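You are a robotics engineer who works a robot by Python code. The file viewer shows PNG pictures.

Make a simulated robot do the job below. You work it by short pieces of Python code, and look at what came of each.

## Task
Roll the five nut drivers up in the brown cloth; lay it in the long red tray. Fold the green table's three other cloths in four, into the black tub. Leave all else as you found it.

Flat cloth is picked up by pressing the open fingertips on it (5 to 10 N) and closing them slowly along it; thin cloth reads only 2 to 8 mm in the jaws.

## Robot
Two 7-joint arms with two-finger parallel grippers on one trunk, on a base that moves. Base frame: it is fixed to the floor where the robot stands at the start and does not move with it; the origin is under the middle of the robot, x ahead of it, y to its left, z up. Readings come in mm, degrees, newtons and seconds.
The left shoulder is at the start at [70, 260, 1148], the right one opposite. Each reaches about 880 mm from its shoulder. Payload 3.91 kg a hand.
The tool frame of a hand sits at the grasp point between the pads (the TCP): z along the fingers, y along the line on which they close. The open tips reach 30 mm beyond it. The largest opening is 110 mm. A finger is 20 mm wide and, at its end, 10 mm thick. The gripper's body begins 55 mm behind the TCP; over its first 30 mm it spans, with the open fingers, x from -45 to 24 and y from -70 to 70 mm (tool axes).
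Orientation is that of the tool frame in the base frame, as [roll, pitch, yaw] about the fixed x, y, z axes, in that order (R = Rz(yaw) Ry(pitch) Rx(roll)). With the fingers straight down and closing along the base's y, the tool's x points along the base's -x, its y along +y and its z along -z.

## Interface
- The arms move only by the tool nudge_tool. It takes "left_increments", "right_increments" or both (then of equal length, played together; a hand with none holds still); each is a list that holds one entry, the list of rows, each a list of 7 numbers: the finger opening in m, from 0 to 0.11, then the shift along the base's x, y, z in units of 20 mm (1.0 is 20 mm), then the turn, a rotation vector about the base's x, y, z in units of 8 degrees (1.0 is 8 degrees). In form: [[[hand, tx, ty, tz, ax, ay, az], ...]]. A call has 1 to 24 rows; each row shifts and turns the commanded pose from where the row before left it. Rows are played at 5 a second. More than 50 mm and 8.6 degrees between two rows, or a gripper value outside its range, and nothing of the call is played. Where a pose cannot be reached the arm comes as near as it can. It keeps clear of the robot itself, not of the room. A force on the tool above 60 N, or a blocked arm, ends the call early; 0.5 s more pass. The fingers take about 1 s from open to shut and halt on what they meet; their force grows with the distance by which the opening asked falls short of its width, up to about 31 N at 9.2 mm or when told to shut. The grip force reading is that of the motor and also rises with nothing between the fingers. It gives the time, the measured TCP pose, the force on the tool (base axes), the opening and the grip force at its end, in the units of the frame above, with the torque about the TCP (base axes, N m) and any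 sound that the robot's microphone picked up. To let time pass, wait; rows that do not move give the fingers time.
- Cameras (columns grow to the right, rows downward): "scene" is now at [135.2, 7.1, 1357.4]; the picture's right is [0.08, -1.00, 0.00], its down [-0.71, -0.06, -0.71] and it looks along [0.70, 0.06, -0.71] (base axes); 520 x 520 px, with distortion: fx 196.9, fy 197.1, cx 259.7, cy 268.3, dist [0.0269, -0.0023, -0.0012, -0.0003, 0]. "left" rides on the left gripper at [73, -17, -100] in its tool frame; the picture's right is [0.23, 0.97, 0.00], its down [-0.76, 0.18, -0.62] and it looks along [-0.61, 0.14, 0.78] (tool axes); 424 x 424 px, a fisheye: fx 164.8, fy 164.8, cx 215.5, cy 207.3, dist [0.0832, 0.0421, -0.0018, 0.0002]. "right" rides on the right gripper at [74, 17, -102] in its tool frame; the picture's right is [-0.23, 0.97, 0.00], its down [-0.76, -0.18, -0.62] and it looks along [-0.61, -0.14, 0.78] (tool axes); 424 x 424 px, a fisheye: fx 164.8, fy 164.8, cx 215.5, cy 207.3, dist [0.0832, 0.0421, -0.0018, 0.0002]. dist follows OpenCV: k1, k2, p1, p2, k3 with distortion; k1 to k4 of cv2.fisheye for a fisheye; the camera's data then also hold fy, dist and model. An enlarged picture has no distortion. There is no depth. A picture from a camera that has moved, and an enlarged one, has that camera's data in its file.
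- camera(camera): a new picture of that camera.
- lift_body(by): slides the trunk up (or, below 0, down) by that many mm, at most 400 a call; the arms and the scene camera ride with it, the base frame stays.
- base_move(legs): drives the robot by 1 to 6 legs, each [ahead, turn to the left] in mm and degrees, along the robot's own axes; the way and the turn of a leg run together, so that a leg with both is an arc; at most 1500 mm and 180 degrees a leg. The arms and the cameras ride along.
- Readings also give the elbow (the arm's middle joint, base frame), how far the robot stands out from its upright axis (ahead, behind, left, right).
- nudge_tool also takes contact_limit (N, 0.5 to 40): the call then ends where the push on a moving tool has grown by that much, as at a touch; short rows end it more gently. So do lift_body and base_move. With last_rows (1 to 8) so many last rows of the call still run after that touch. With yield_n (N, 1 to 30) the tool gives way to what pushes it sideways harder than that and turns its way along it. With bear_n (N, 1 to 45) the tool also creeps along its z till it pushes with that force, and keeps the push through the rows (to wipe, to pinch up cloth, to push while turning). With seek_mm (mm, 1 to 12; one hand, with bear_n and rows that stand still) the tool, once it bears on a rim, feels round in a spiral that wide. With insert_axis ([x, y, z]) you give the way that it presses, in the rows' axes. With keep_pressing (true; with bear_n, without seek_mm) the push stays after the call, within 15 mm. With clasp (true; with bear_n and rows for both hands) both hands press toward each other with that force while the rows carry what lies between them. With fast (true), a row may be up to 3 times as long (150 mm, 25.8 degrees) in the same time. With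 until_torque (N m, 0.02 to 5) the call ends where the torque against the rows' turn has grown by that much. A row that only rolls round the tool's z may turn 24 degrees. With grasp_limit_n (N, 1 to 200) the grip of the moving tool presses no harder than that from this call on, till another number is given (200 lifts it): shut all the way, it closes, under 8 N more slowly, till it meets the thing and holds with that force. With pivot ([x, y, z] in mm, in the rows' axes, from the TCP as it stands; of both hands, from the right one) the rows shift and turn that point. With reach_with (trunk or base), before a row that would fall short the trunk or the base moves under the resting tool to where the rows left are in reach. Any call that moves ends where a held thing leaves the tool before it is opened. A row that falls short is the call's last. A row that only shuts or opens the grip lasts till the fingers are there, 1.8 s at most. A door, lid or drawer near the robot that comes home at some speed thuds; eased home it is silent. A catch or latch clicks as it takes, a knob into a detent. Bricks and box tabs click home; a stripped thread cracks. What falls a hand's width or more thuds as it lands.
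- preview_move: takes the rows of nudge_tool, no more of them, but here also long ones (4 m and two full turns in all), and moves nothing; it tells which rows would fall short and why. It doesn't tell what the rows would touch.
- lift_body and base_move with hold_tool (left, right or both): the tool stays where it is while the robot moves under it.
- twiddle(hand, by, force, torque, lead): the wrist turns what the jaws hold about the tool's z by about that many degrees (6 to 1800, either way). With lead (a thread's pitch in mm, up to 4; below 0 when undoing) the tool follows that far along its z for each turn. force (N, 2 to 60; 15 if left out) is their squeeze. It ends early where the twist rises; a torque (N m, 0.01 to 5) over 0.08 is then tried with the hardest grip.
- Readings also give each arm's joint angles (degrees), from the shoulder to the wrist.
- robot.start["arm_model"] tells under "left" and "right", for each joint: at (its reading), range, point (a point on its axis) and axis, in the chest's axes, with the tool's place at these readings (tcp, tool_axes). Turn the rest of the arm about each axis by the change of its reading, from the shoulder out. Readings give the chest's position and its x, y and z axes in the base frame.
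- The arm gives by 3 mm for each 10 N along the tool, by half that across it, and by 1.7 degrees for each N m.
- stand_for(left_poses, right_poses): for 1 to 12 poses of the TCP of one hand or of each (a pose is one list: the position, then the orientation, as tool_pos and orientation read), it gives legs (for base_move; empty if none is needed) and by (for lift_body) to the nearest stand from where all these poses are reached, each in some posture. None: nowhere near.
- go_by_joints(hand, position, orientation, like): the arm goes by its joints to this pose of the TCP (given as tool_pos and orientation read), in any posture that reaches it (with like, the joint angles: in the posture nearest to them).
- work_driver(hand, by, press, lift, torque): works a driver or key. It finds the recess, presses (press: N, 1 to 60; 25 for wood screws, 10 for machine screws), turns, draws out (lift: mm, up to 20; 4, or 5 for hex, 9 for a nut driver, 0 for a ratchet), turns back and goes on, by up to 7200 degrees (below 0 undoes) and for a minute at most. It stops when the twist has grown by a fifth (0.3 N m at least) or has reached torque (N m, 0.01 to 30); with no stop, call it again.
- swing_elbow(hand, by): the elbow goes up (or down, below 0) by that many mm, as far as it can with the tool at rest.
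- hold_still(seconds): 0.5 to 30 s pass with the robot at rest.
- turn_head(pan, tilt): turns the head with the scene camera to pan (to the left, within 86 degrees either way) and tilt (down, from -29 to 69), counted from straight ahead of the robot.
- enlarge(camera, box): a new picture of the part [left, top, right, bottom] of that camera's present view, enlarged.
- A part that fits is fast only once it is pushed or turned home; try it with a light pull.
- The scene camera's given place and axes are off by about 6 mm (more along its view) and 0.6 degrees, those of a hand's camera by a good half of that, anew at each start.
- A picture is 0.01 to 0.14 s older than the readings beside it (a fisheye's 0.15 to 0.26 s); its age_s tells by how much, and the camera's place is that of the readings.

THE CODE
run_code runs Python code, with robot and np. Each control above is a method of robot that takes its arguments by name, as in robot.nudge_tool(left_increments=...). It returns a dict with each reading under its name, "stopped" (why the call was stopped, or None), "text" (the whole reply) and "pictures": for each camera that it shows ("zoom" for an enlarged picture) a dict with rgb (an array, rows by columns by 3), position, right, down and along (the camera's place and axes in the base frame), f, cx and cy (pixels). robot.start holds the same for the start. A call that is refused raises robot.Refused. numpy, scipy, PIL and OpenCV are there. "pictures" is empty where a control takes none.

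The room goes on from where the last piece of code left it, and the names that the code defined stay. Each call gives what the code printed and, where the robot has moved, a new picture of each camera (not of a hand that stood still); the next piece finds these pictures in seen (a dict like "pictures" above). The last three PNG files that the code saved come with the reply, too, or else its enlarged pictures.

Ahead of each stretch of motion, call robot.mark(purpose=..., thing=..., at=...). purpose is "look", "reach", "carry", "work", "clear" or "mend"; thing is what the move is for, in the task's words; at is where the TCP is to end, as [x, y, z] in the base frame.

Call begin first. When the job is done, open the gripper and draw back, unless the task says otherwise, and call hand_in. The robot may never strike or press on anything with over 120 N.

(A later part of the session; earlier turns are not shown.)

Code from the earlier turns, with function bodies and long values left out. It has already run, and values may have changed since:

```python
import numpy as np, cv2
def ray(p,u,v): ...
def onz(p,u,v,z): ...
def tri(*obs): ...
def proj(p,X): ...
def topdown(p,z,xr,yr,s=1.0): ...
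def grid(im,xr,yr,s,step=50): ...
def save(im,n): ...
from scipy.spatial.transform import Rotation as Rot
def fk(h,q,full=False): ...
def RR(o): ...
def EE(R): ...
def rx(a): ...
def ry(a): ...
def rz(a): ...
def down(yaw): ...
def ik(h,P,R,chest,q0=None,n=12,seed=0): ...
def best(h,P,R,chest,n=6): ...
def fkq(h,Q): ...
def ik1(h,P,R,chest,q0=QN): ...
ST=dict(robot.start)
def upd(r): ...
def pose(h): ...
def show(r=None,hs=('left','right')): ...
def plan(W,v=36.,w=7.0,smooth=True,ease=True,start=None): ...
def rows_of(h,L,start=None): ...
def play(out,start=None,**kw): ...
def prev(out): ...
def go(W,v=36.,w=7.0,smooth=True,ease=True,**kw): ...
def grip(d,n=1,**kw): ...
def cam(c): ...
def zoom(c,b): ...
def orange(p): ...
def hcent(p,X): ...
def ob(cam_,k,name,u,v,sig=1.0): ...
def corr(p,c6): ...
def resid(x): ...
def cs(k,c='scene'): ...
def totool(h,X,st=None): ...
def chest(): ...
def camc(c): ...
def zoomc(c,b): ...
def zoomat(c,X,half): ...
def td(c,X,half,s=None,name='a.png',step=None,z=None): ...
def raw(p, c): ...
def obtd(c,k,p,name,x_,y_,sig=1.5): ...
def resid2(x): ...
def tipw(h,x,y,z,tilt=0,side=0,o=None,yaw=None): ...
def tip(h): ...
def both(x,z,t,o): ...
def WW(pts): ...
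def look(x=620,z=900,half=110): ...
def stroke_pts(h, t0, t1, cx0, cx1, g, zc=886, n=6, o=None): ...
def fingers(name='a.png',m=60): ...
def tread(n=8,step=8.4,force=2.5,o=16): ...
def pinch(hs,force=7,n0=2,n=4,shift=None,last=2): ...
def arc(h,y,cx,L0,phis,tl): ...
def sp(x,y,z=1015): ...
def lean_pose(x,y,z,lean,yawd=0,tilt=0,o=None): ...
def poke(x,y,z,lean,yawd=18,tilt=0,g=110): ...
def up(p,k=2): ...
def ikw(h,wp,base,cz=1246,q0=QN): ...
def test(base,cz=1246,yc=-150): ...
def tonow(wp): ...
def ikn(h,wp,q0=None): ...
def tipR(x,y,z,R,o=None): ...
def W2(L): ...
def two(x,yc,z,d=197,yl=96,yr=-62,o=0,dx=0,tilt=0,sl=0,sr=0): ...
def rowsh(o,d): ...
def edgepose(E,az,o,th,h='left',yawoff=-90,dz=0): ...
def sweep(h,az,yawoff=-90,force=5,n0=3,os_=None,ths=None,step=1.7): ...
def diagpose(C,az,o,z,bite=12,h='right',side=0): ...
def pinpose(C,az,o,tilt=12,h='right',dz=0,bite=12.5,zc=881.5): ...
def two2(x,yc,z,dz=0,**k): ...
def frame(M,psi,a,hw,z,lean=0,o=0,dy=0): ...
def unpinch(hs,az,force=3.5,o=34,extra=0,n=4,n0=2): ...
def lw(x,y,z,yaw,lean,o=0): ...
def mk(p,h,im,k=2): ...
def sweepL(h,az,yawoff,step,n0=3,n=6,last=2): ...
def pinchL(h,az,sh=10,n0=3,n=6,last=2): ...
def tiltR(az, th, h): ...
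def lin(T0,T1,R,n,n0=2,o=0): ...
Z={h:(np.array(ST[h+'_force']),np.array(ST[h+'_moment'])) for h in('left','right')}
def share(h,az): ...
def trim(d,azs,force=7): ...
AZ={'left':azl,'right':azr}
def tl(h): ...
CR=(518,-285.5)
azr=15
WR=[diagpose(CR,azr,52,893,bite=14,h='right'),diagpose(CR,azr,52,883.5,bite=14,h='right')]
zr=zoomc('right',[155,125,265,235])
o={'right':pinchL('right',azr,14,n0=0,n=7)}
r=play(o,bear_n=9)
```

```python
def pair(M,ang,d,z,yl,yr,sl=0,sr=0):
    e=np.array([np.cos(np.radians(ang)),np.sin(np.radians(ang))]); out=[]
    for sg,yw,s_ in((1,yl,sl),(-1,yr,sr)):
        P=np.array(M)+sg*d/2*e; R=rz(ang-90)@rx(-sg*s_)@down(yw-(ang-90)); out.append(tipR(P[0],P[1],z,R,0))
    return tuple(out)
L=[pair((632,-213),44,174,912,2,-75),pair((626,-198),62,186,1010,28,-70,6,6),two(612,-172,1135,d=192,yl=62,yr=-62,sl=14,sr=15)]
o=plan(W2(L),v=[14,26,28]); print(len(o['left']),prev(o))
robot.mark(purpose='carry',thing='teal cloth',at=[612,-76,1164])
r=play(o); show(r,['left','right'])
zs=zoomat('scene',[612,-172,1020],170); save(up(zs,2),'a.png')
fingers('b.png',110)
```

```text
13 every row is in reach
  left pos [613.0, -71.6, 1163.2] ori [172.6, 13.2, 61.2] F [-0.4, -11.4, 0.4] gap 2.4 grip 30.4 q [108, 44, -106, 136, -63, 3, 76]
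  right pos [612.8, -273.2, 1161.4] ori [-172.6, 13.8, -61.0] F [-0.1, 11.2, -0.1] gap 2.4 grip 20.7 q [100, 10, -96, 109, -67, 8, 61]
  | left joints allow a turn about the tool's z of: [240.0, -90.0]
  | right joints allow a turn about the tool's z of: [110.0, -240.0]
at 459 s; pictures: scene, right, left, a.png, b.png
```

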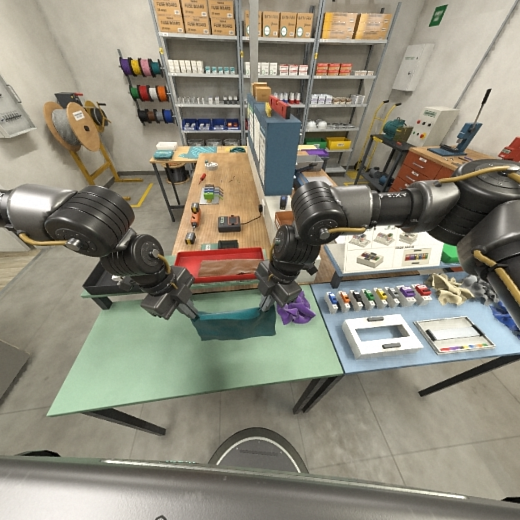

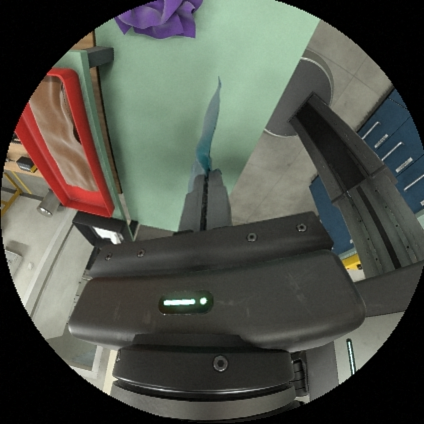

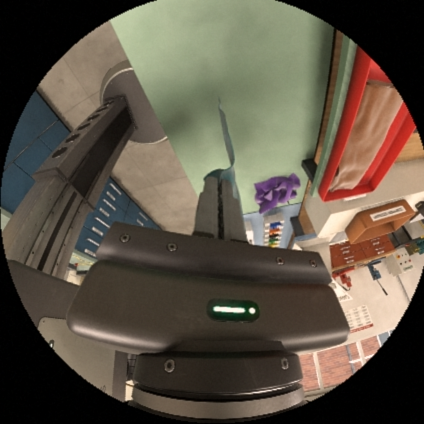

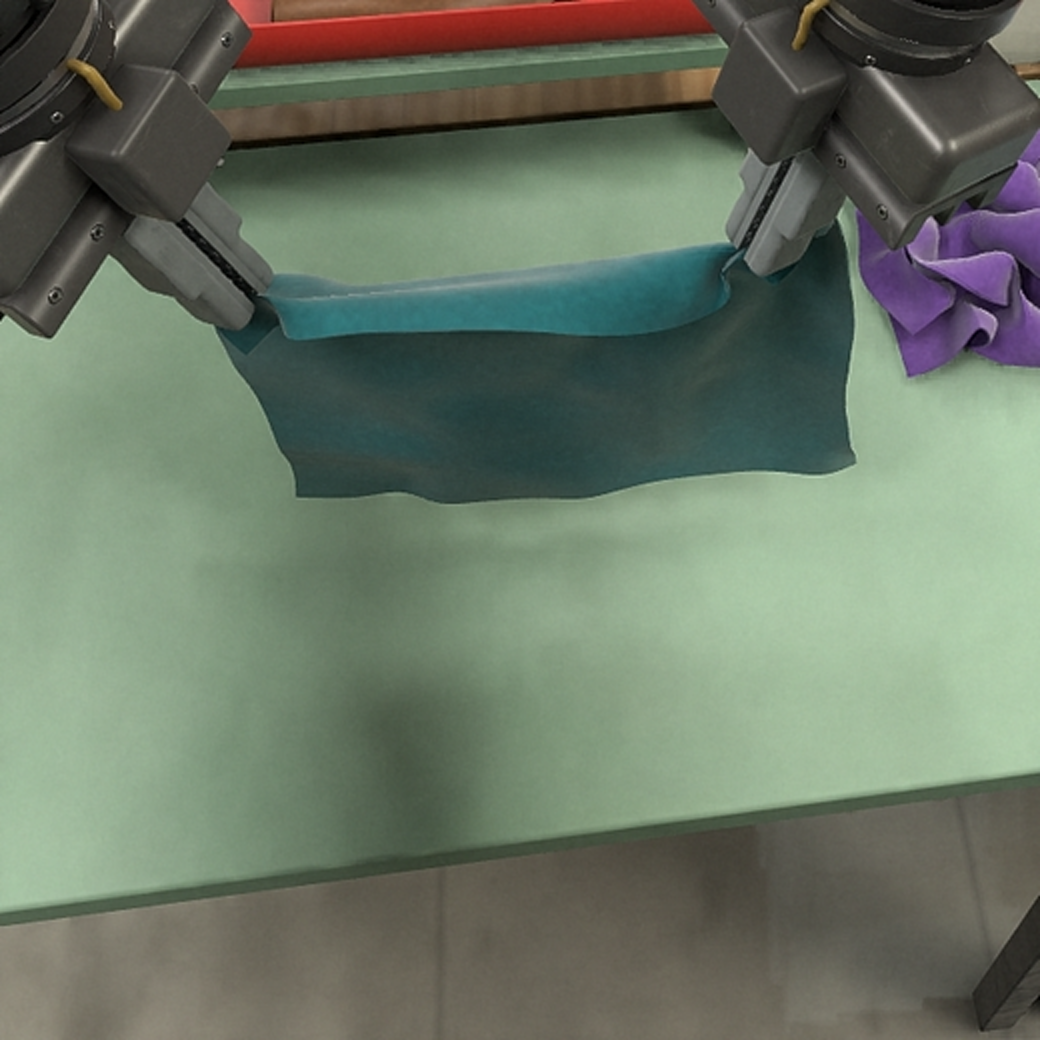

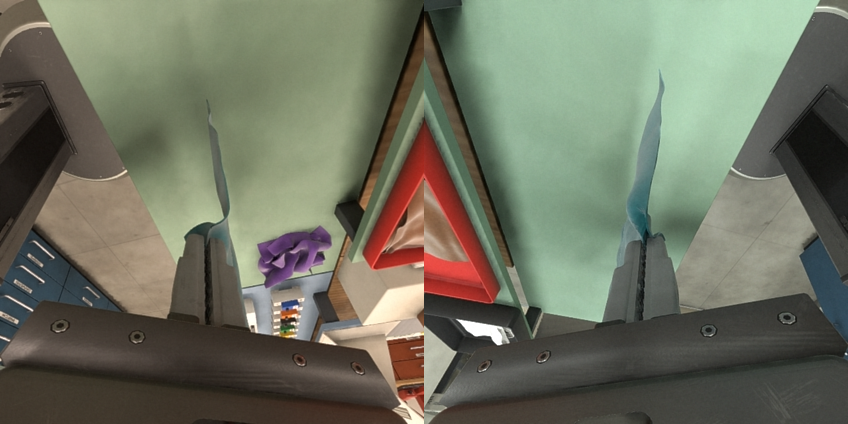

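```python
zl=zoomc('left',[110,68,330,288]); zr=zoomc('right',[97,64,317,284])
BL=tri((zl,207,99),(zs,296/2,496/2)); BR=tri((zr,659-424,69),(zs,856/2,463/2)); print(BL,BR,np.linalg.norm(BL[0]-BR[0]))
print(tip('left'),tip('right'))
```

```text
(array([636.1, -59.8, 929.2]), [1.1, 1.1]) (array([ 627.7, -316.3,  917.4]), [4.3, 4.3]) 256.88340469763193
[ 613.1  -79.4 1134.2] [ 612.7 -265.1 1132.5]
at 460 s; pictures: 1032_zoom.png, 1033_zoom.png
```

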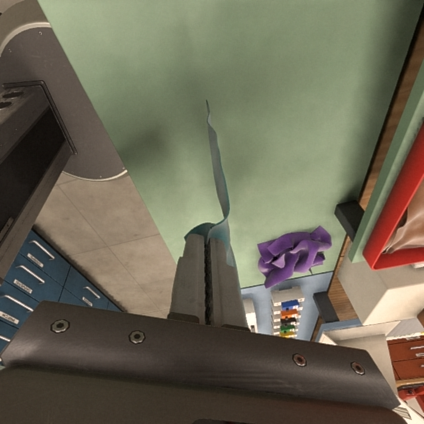

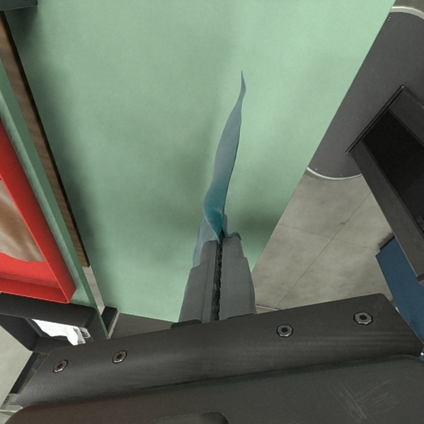

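```python
kw=dict(d=172,yl=60,yr=-60)
L=[two(602,-172,1104,sl=13,sr=13,**kw),two(640,-172,1082,sl=12,sr=12,**kw),two(690,-172,1037,sl=10,sr=10,**kw),two(736,-172,964,sl=8,sr=8,**kw)]
o=plan(W2(L),v=[16,18,20,20]); print(len(o['left']),prev(o))
robot.mark(purpose='work',thing='teal cloth',at=[736,-82,994])
r=play(o); show(r,['left','right']); print(tip('left'),tip('right'))
td('scene',[690,-185,882],170,name='a.png')
fingers('b.png',130)
```

```text
14 every row is in reach
  left pos [736.5, -78.9, 993.4] ori [176.3, 6.3, 60.0] F [-0.5, -2.6, 0.5] gap 2.4 grip 31.2 q [89, 31, -116, 97, -56, -2, 46]
  right pos [735.9, -264.7, 993.8] ori [-176.2, 6.5, -59.8] F [0.0, 3.0, 0.2] gap 2.4 grip 20.9 q [86, -8, -114, 60, -60, 12, 31]
  | left joints allow a turn about the tool's z of: [230.0, -130.0]
  | right joints allow a turn about the tool's z of: [160.0, -230.0]
[736.5 -82.7 963.6] [ 735.9 -260.8  964.1]
at 464 s; pictures: scene, right, left, a.png, b.png
```

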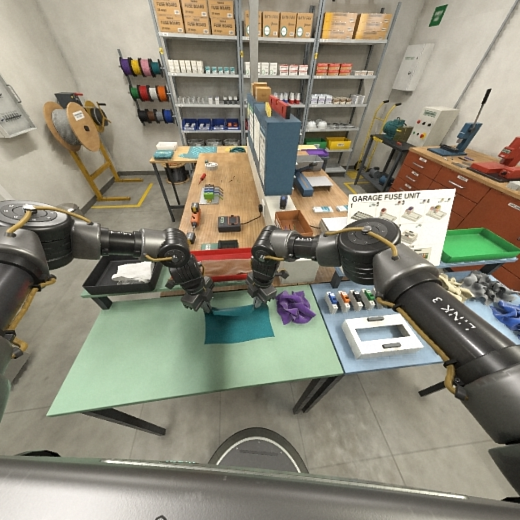

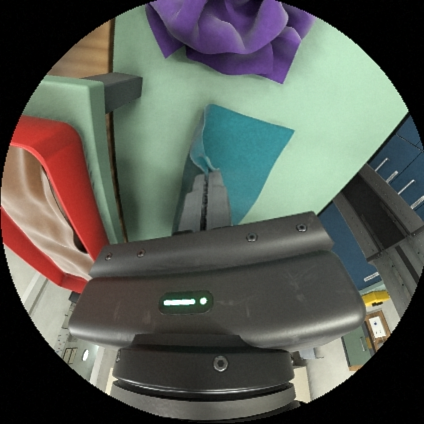

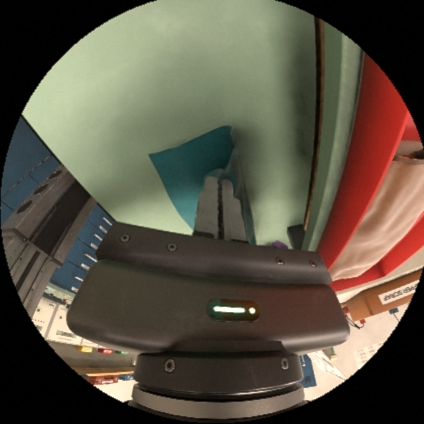

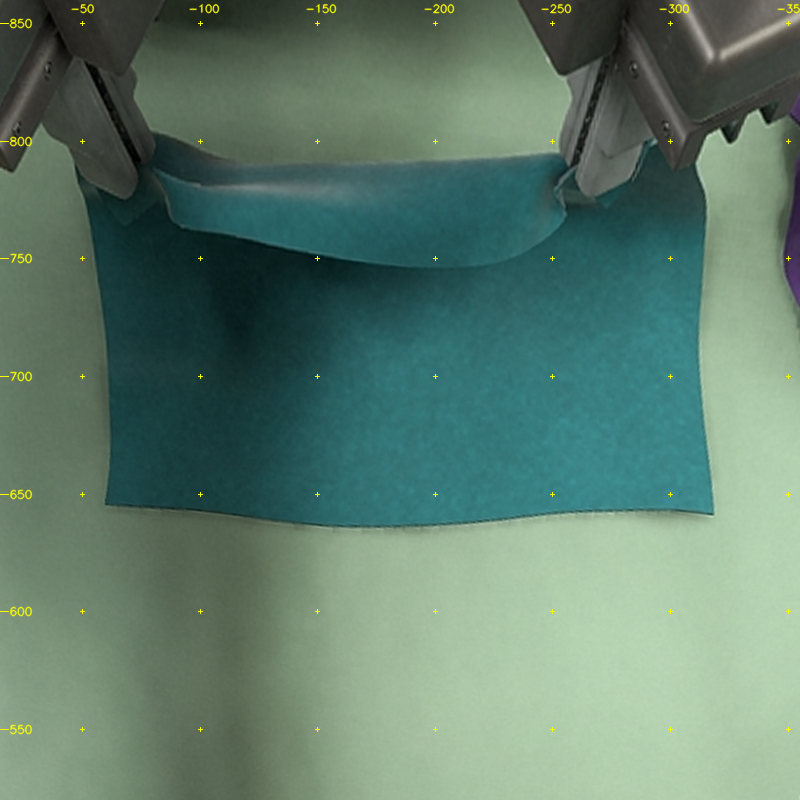

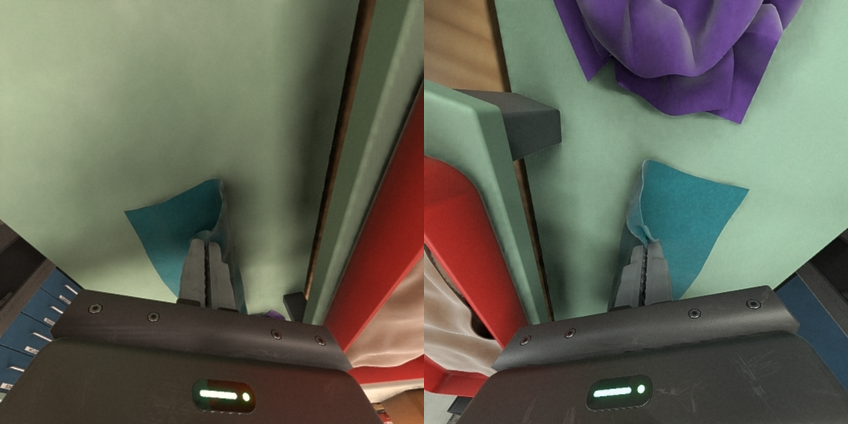

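```python
def fp(dx,z,lean,dy):
    l=tipR(671+dx,-93.5,z,rx(-lean)@down(43+dy),0); r_=tipR(673+dx,-268,z,rx(lean)@down(-39-dy),0); return (l,r_)
L=[fp(38,952,6,10),fp(13,925,3,4),fp(1,896,0,0)]
o=plan(W2(L),v=[18,16,12]); print(len(o['left']),prev(o))
robot.mark(purpose='work',thing='teal cloth',at=[671,-93,926])
r=play(o); show(r,['left','right']); print(tip('left'),tip('right'))
td('scene',[700,-188,884],150,name='a.png',step=20)
td('left',[690,-95,882],70,name='b.png',step=10)
td('right',[690,-280,882],70,name='c.png',step=10)
```

```text
8 every row is in reach
  left pos [671.5, -93.6, 925.5] ori [180.0, 0.0, 43.0] F [-0.3, -2.1, 0.9] gap 2.4 grip 31.3 q [83, 23, -122, 100, -56, -11, 39]
  right pos [674.3, -268.5, 925.1] ori [179.8, -0.3, -39.3] F [0.1, 2.6, 0.5] gap 2.4 grip 20.5 q [82, -10, -123, 69, -57, 3, 21]
  | left joints allow a turn about the tool's z of: [220.0, -140.0]
  | right joints allow a turn about the tool's z of: [170.0, -210.0]
[671.5 -93.6 895.5] [ 674.4 -268.7  895.1]
at 466 s; pictures: scene, right, left, a.png, b.png, c.png
```

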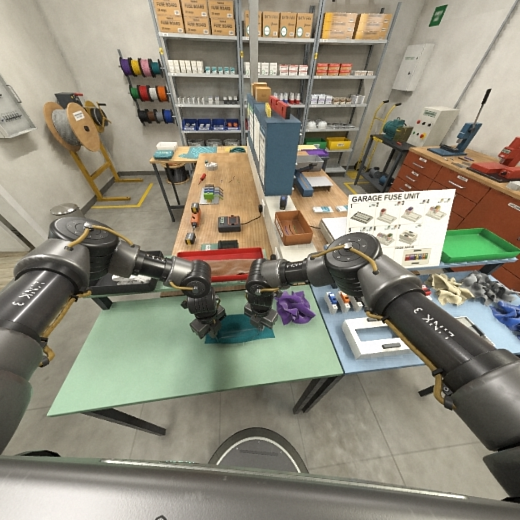

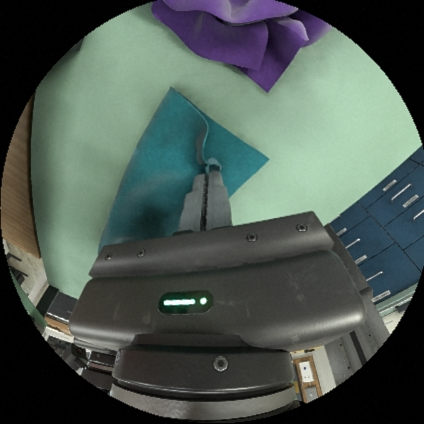

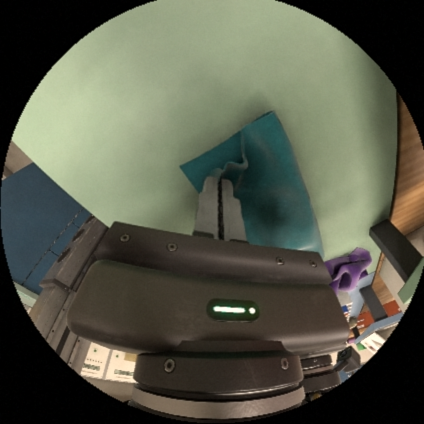

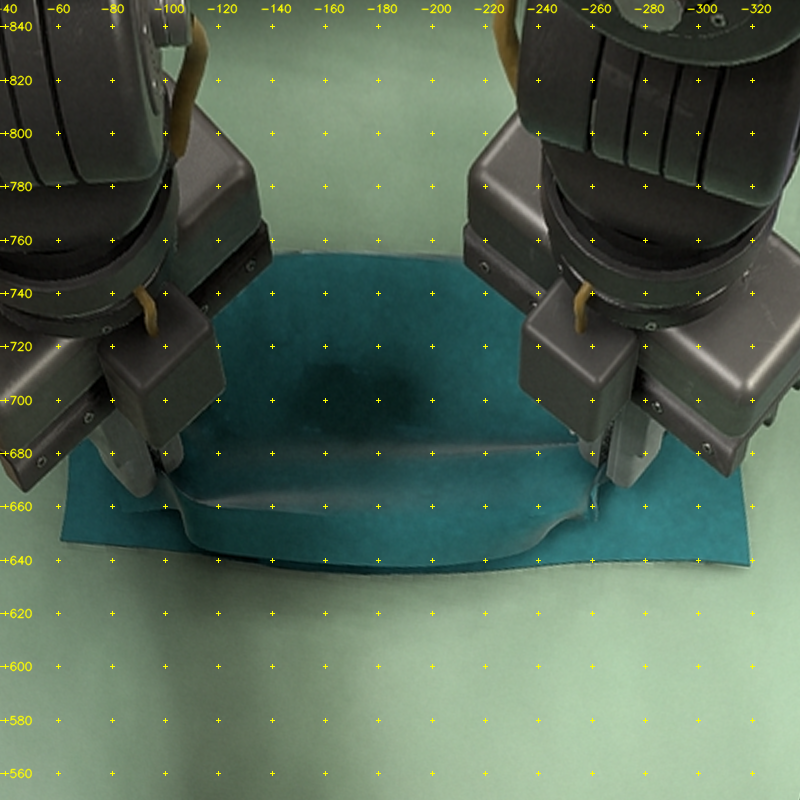

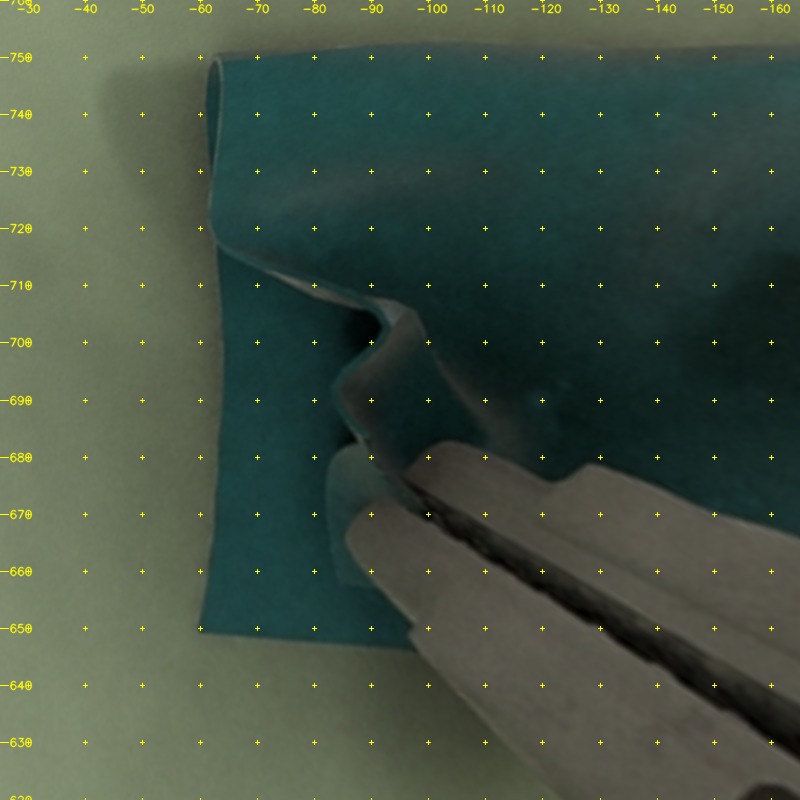

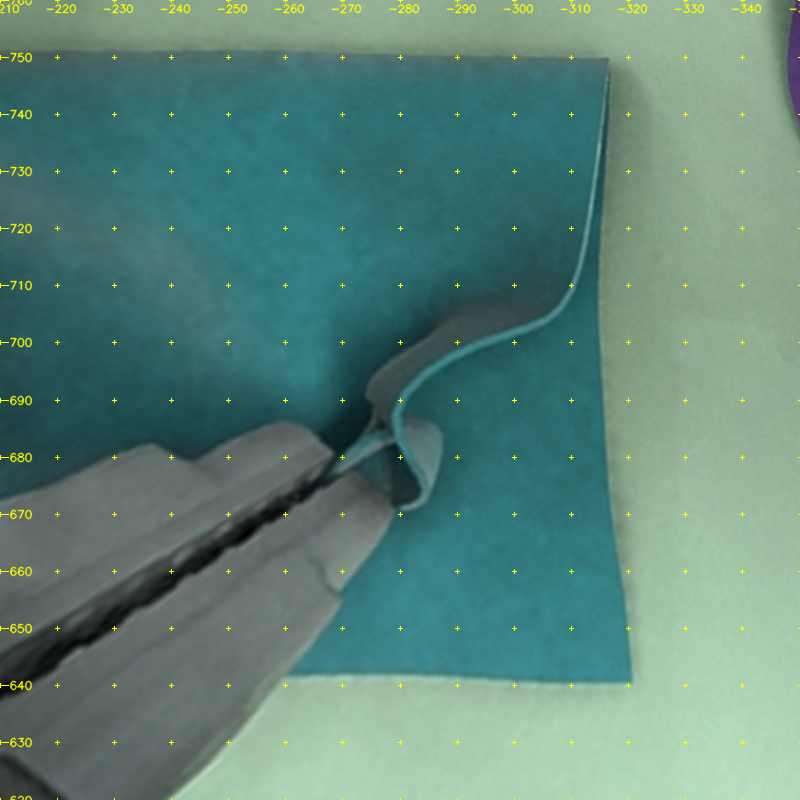

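```python
AZ={'left':-47,'right':51}
def Rt(h,th): return tiltR(AZ[h],th,h)
Pl=np.array([673.5,-94.5]); Pr=np.array([673.5,-268])
r=go({'left':[tipR(*Pl,884,Rt('left',-1.2),0)],'right':[tipR(*Pr,884,Rt('right',-1.2),0)]},v=8); show(r,['left','right'])
def unpL(h,o,n=5,n0=2,th=-1.2):
    T=tip(h); u=rz(AZ[h])@np.array([1.,0,0]); L=[tipR(*T,pose(h)[1],0)]*n0
    for i in range(n):
        g=o*(i+1)/n; L.append(tipR(*(T-u*g/2+[0,0,-g/2*np.sin(np.radians(th))]),pose(h)[1],g))
    return L+[L[-1]]
robot.mark(purpose='clear',thing='teal cloth',at=[660,-80,914])
r=play({'left':unpL('left',38),'right':unpL('right',54)},bear_n=3.5); show(r,['left','right']); print(tip('left'),tip('right'))
td('left',[690,-95,882],70,name='b.png',step=10)
td('right',[690,-280,882],70,name='c.png',step=10)
td('scene',[700,-188,884],150,name='a.png',step=20)
```

```text
left pos [673.3, -94.7, 914.9] ori [-178.7, -0.1, 43.3] F [0.1, -1.3, 3.9] gap 2.4 grip 31.3 q [82, 21, -122, 97, -56, -10, 38]
  right pos [673.2, -266.5, 915.5] ori [179.1, -0.2, -39.1] F [0.2, 2.3, 3.0] gap 2.4 grip 21.0 q [80, -11, -122, 66, -59, 3, 18]
  | left joints allow a turn about the tool's z of: [220.0, -140.0]
  | right joints allow a turn about the tool's z of: [170.0, -200.0]
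  left pos [661.0, -80.8, 913.3] ori [-178.7, 0.2, 42.9] F [-0.2, -0.8, 2.5] gap 37.7 grip 0.1 q [82, 24, -123, 100, -56, -12, 39]
  right pos [657.2, -288.1, 912.5] ori [179.2, -0.4, -39.1] F [1.2, 1.4, 4.6] gap 54.7 grip 0.8 q [80, -7, -121, 73, -59, 0, 20]
  | left joints allow a turn about the tool's z of: [220.0, -140.0]
  | right joints allow a turn about the tool's z of: [170.0, -210.0]
[660.5 -80.4 883.3] [ 657.1 -288.6  882.5]
at 469 s; pictures: scene, right, left, b.png, c.png, a.png
```

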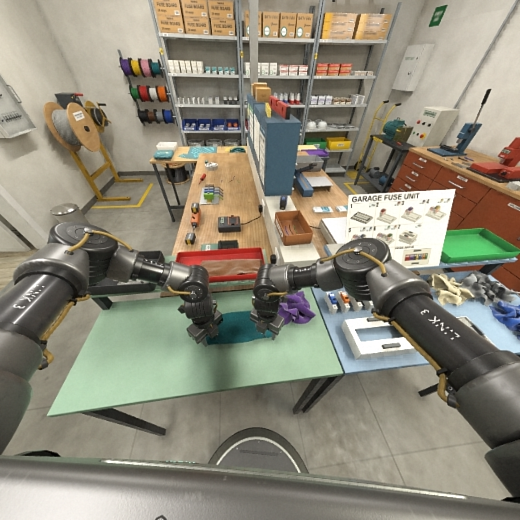

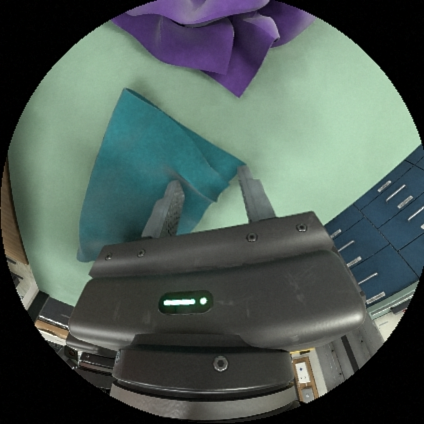

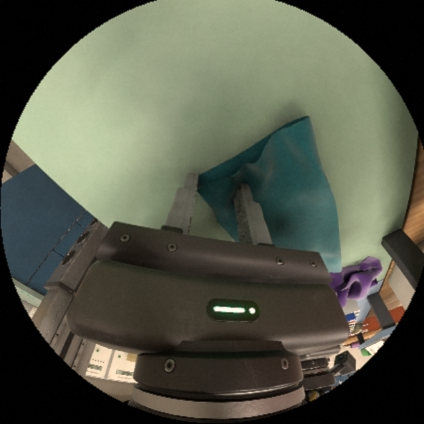

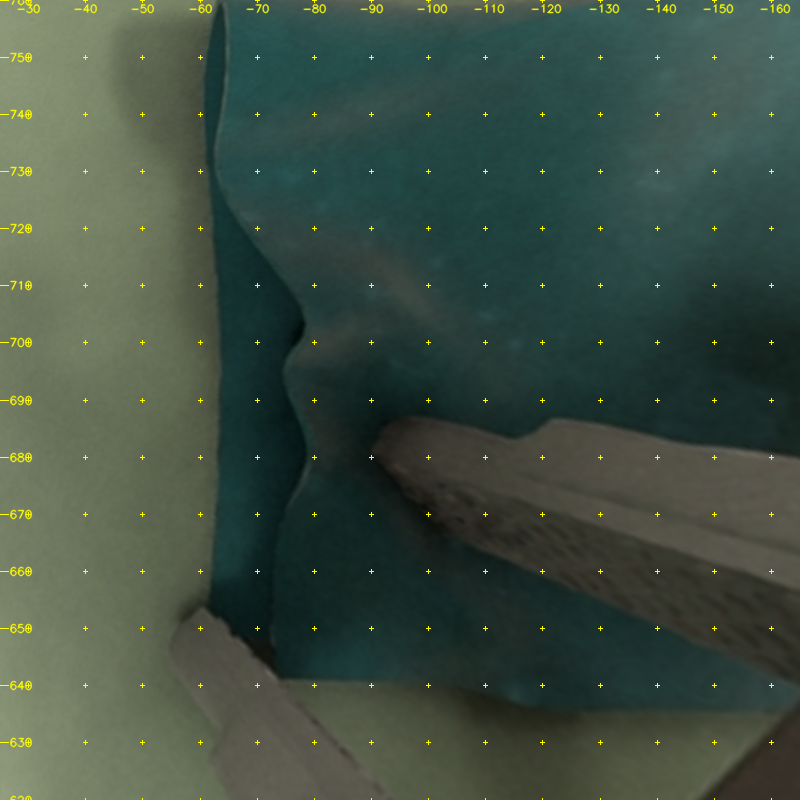

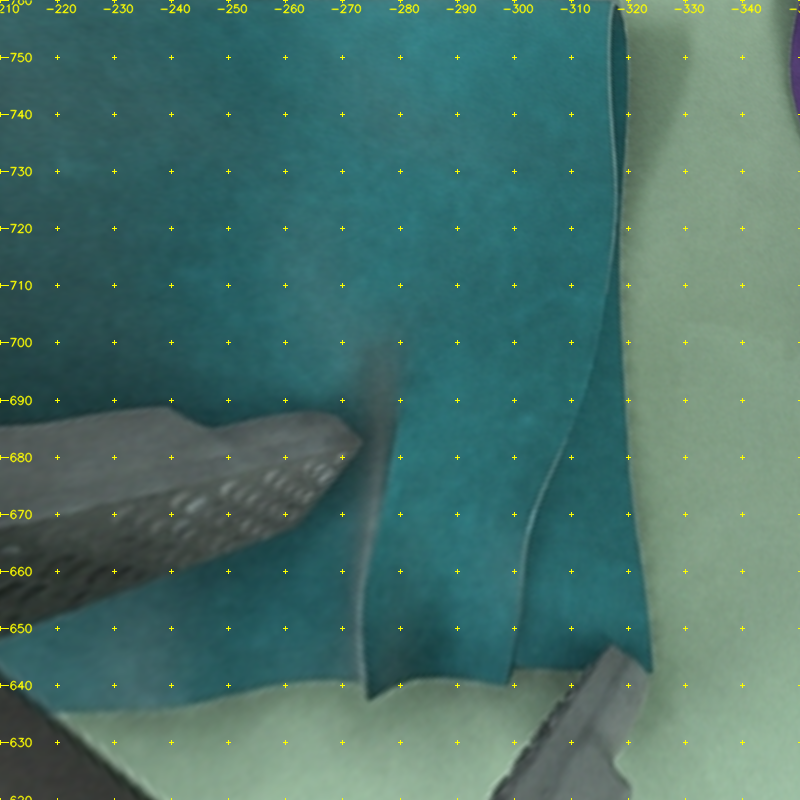

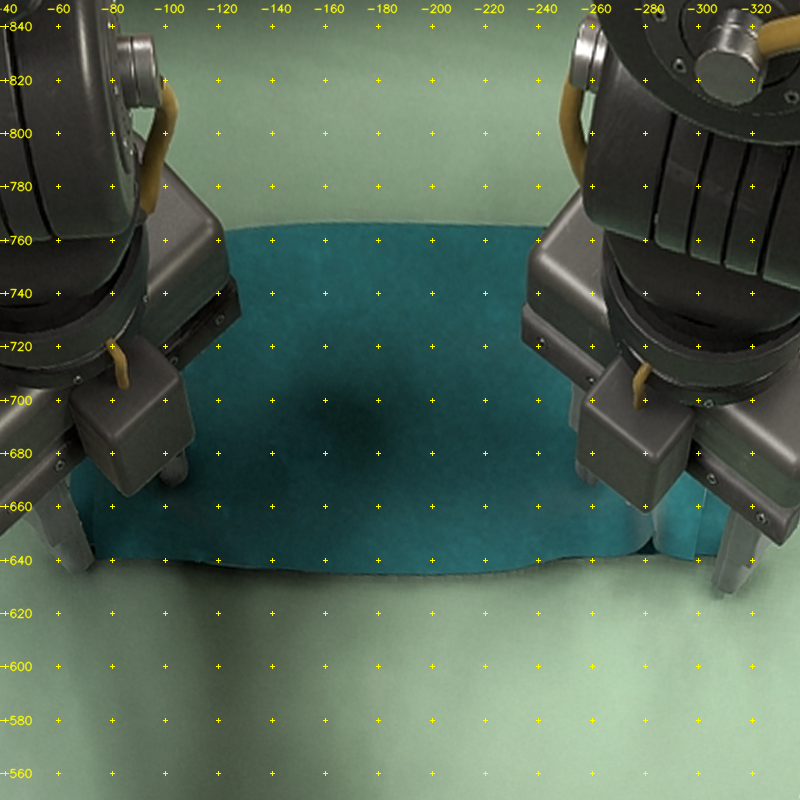

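```python
Tr=tip('right'); Rr=pose('right')[1]; Tl=tip('left'); Rl=pose('left')[1]
WR=[tipR(*(Tr+[0,-6,1.8]),Rr,54),tipR(*(Tr+[-3,-34,2.2]),Rr,54),tipR(*(Tr+[-12,-52,25]),Rr,54),tipR(600,-420,990,down(-50),50),tipR(600,-500,1010,down(-60),50)]
o=plan({'right':WR},v=[4,10,16,36,36],smooth=False); print(len(o['right']),prev(o))
robot.mark(purpose='clear',thing='teal cloth',at=[600,-500,1040])
r=play(o); show(r,['left','right'])
td('scene',[700,-188,884],150,name='a.png',step=20)
```

```text
14 every row is in reach
  left pos [661.2, -80.3, 913.3] ori [-178.6, 0.2, 43.0] F [-0.5, -0.1, 3.9] gap 37.7 grip 0.1 q [82, 24, -123, 100, -56, -12, 39]
  right pos [599.5, -500.6, 1038.8] ori [179.6, 0.5, -59.8] F [0.3, 0.3, -0.1] gap 51.6 grip 0.1 q [96, 29, -118, 110, -64, -2, 37]
  | right joints allow a turn about the tool's z of: [130.0, -210.0]
at 472 s; pictures: scene, right, a.png
```

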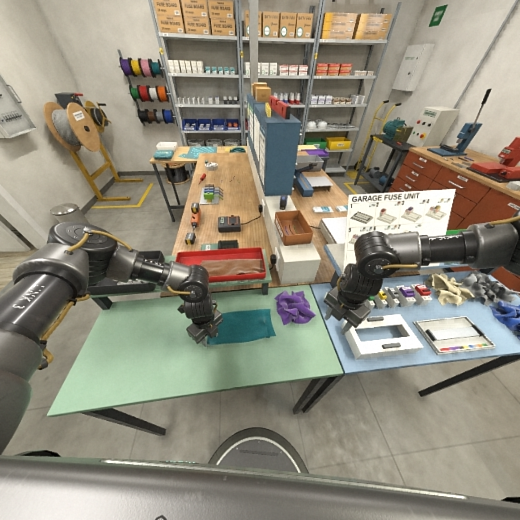

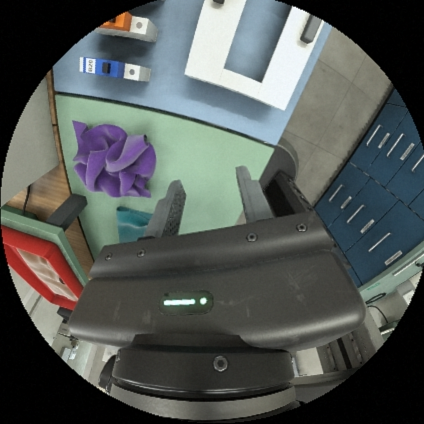

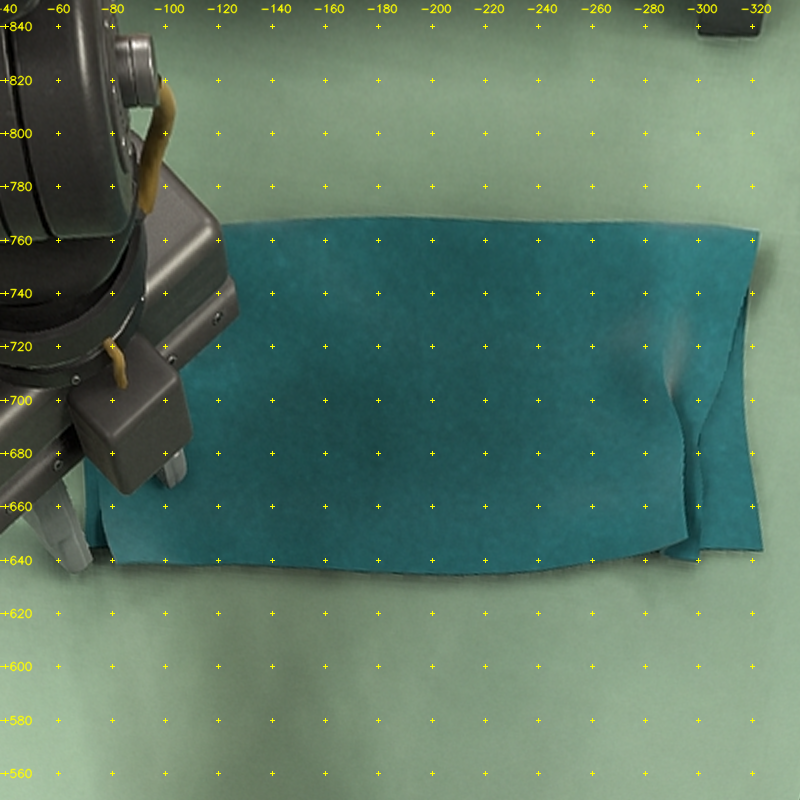

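```python
zs=zoomat('scene',[680,-295,886],60); save(up(zs,2),'a.png')
z2=zoomat('right',[700,-295,886],70); save(up(z2,2),'b.png')
td('left',[690,-95,882],70,name='c.png',step=10)
```

```text
at 472 s; pictures: a.png, b.png, c.png
```

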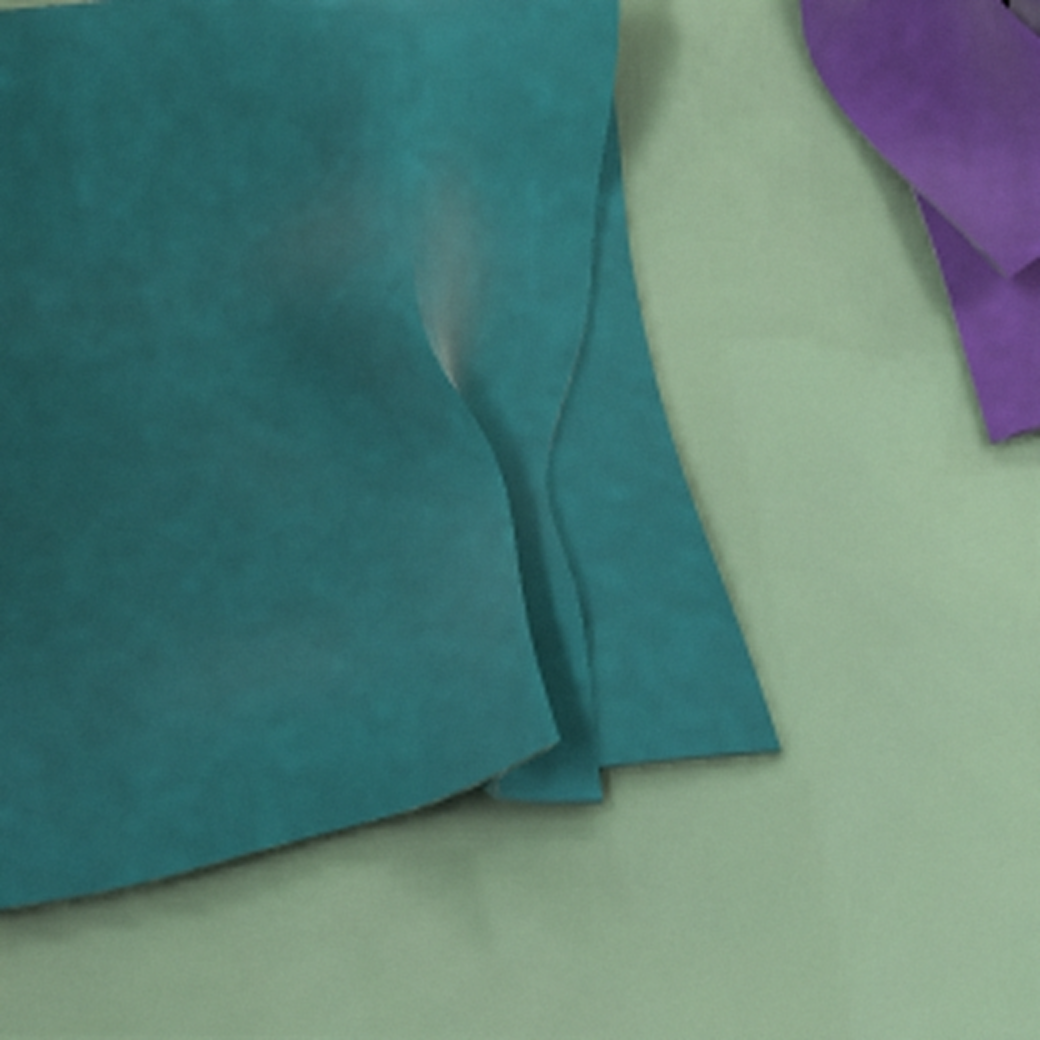

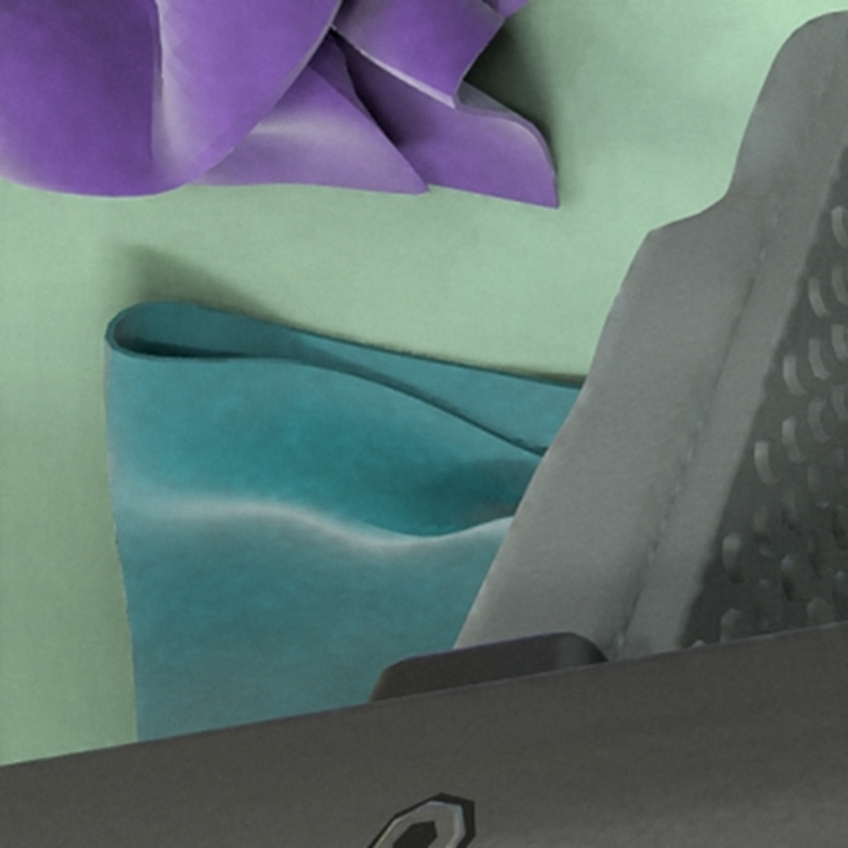

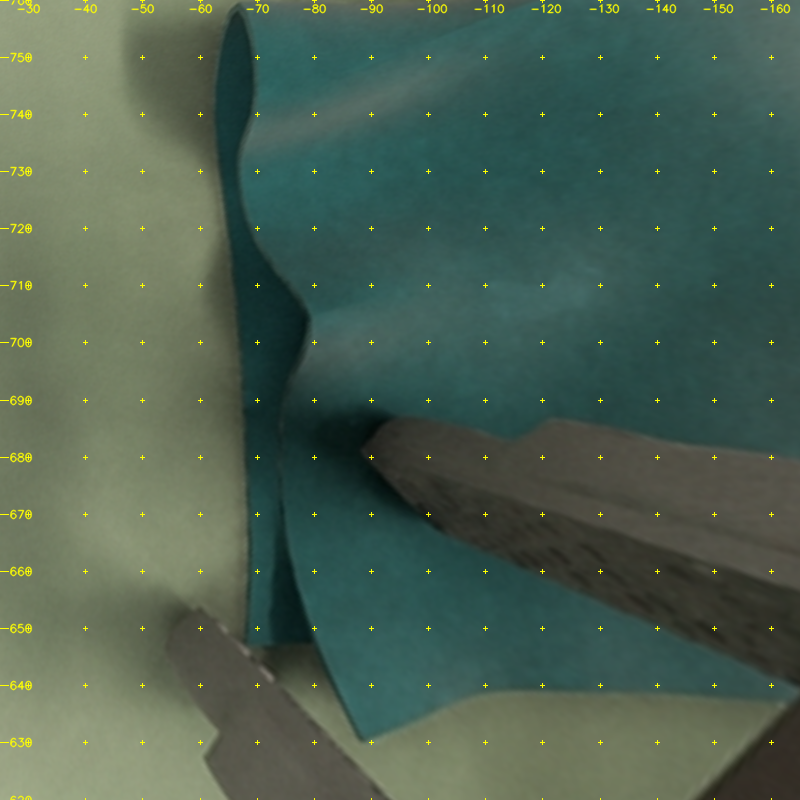

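```python
Tl=tip('left'); Rl=pose('left')[1]
E=np.array([704,-276.5,882.2]); th=1.1
WL=[tipR(*(Tl+[0,2,18]),Rl,40),tipR(690,-190,935,down(20),44),edgepose(E,90,44,th,dz=24),edgepose(E,90,44,th,dz=1.8)]
o=plan({'left':WL},v=[12,32,32,10]); print(len(o['left']),prev(o))
robot.mark(purpose='reach',thing='teal cloth',at=[float(a) for a in WL[-1][0]])
r=play(o); show(r,['left'])
AZ['left']=90
Z['left']=(np.array(ST['left_force']),np.array(ST['left_moment']))
r=grip({'left':44},n=3,bear_n=8,keep_pressing=True); show(r,['left'])
print(share('left',90),tl('left'),tip('left'))
zl=zoomc('left',[160,120,280,240]); save(mk(zl,'left',up(zl,2)),'a.png')
td('scene',[700,-188,884],150,name='b.png',step=20)
```

```text
13 every row is in reach
  left pos [703.4, -299.4, 913.3] ori [-178.8, -0.2, -0.1] F [-0.8, 0.1, 0.9] gap 43.7 grip 0.2 q [80, -10, -124, 60, -57, 7, -3]
  | left joints allow a turn about the tool's z of: [180.0, -200.0]
  left pos [703.6, -299.6, 911.3] ori [-178.6, -0.2, -0.1] F [-0.9, 0.4, 8.2] gap 43.7 grip 0.1 q [80, -10, -124, 59, -57, 7, -3]
  | left joints allow a turn about the tool's z of: [180.0, -200.0]
(20.7, array([-0.1,  0.3,  7.3])) 1.4 [ 703.7 -298.9  881.3]
at 476 s; pictures: scene, left, a.png, b.png
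```

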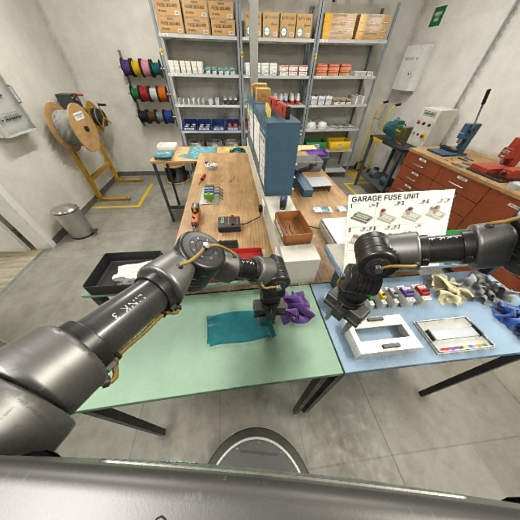

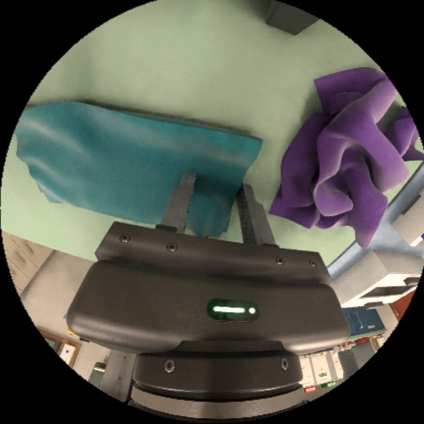

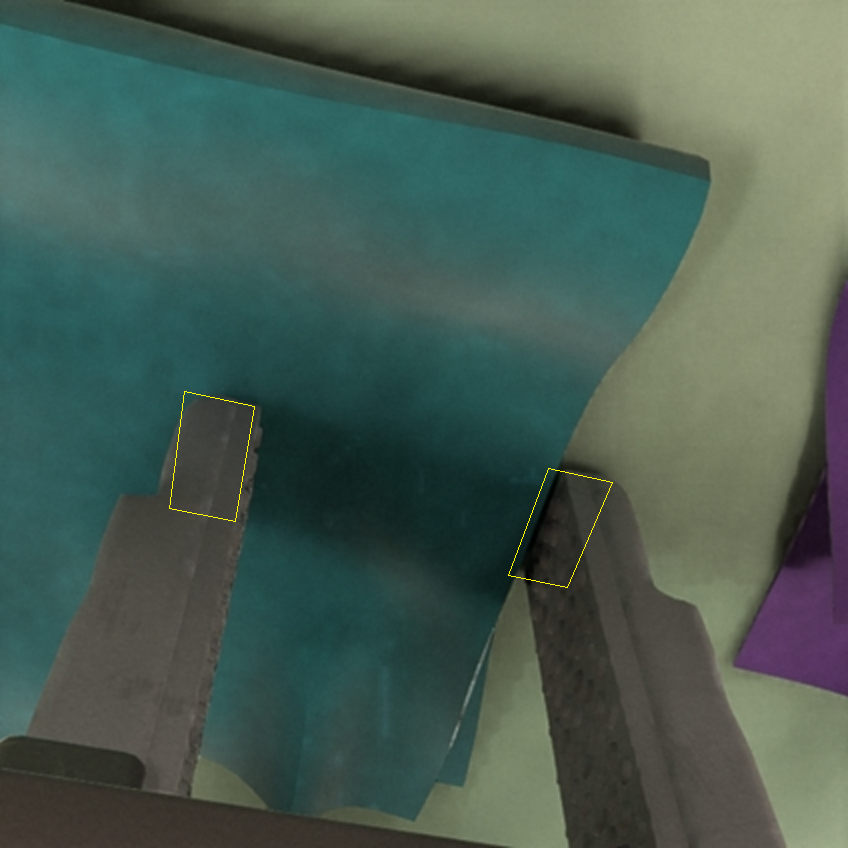

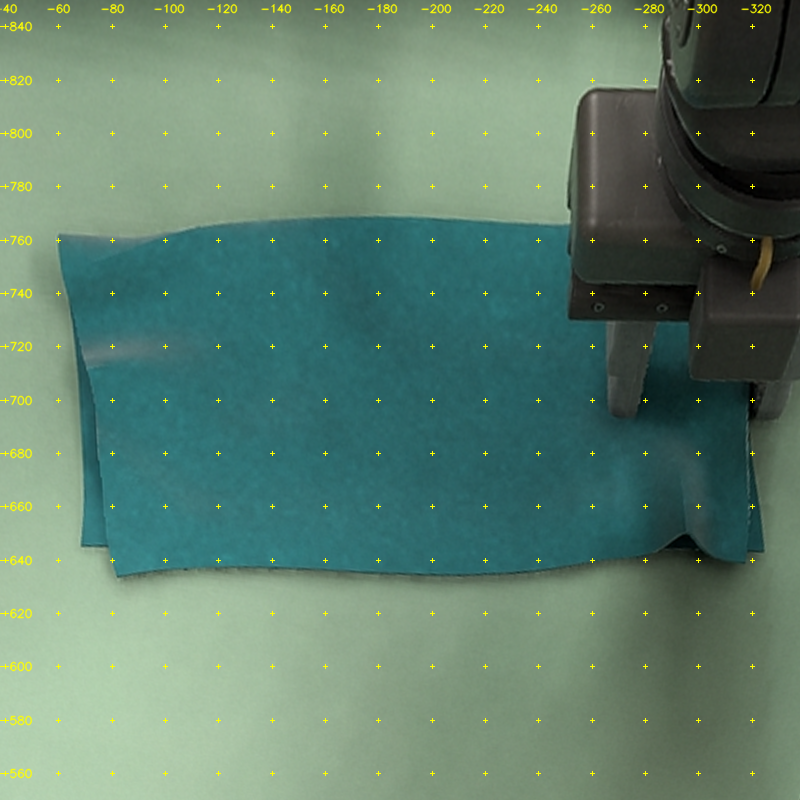

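```python
r=trim({'left':0.55},AZ,force=8)
print(share('left',90),tl('left'),tip('left'))
```

```text
(4.3, array([-0.1,  1.2,  7.9])) 1.8 [ 703.6 -299.   881.2]
at 477 s; pictures: scene
```

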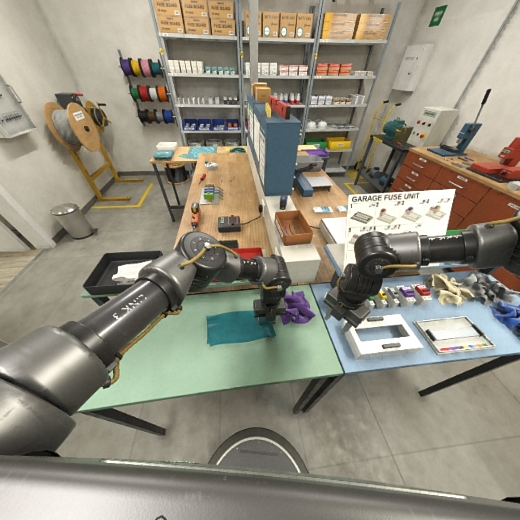

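```python
def sweep2(h,az,yawoff,step,n=7,last=2,omin=19,back=0):
    p,R=pose(h); o0=ST[h+'_finger_gap']; T=tip(h)
    u=rz(az)@np.array([1.,0,0]); c=R[:,1]*np.sign(R[:,1]@u); th0=np.degrees(np.arcsin(c[2])); E=T+o0/2*c
    w=rz(az)@np.array([0,1.,0]); L=[]
    for i in range(n):
        o=o0*(1-(i+1)/n); th=max(th0,np.degrees(np.arcsin(step/(max(o,omin)+7))))
        R2=Rot.from_rotvec(-np.radians(th-th0)*w).as_matrix()@R; c2=R2[:,1]*np.sign(R2[:,1]@u)
        T2=E-back*u*(i+1)/n-max(o,4)/2*c2; L.append(tipR(*T2,R2,o))
    return L+[L[-1]]*last
r=play({'left':sweep2('left',90,-90,1.35,back=5)},bear_n=8); show(r,['left']); print(tip('left'))
zl=zoomc('left',[160,120,280,240]); save(up(zl,2),'a.png')
zs=zoomat('scene',[690,-280,886],70); save(up(zs,2),'b.png')
z2=zoomat('right',[700,-290,886],70); save(up(z2,2),'c.png')
```

```text
left pos [703.2, -286.6, 911.7] ori [-177.0, -0.2, -0.4] F [-0.9, -1.0, 8.1] gap 7.2 grip 4.9 q [80, -9, -125, 61, -59, 6, -3]
  | left joints allow a turn about the tool's z of: [180.0, -200.0]
[ 703.3 -285.   881.7]
at 484 s; pictures: scene, left, a.png, b.png, c.png
```

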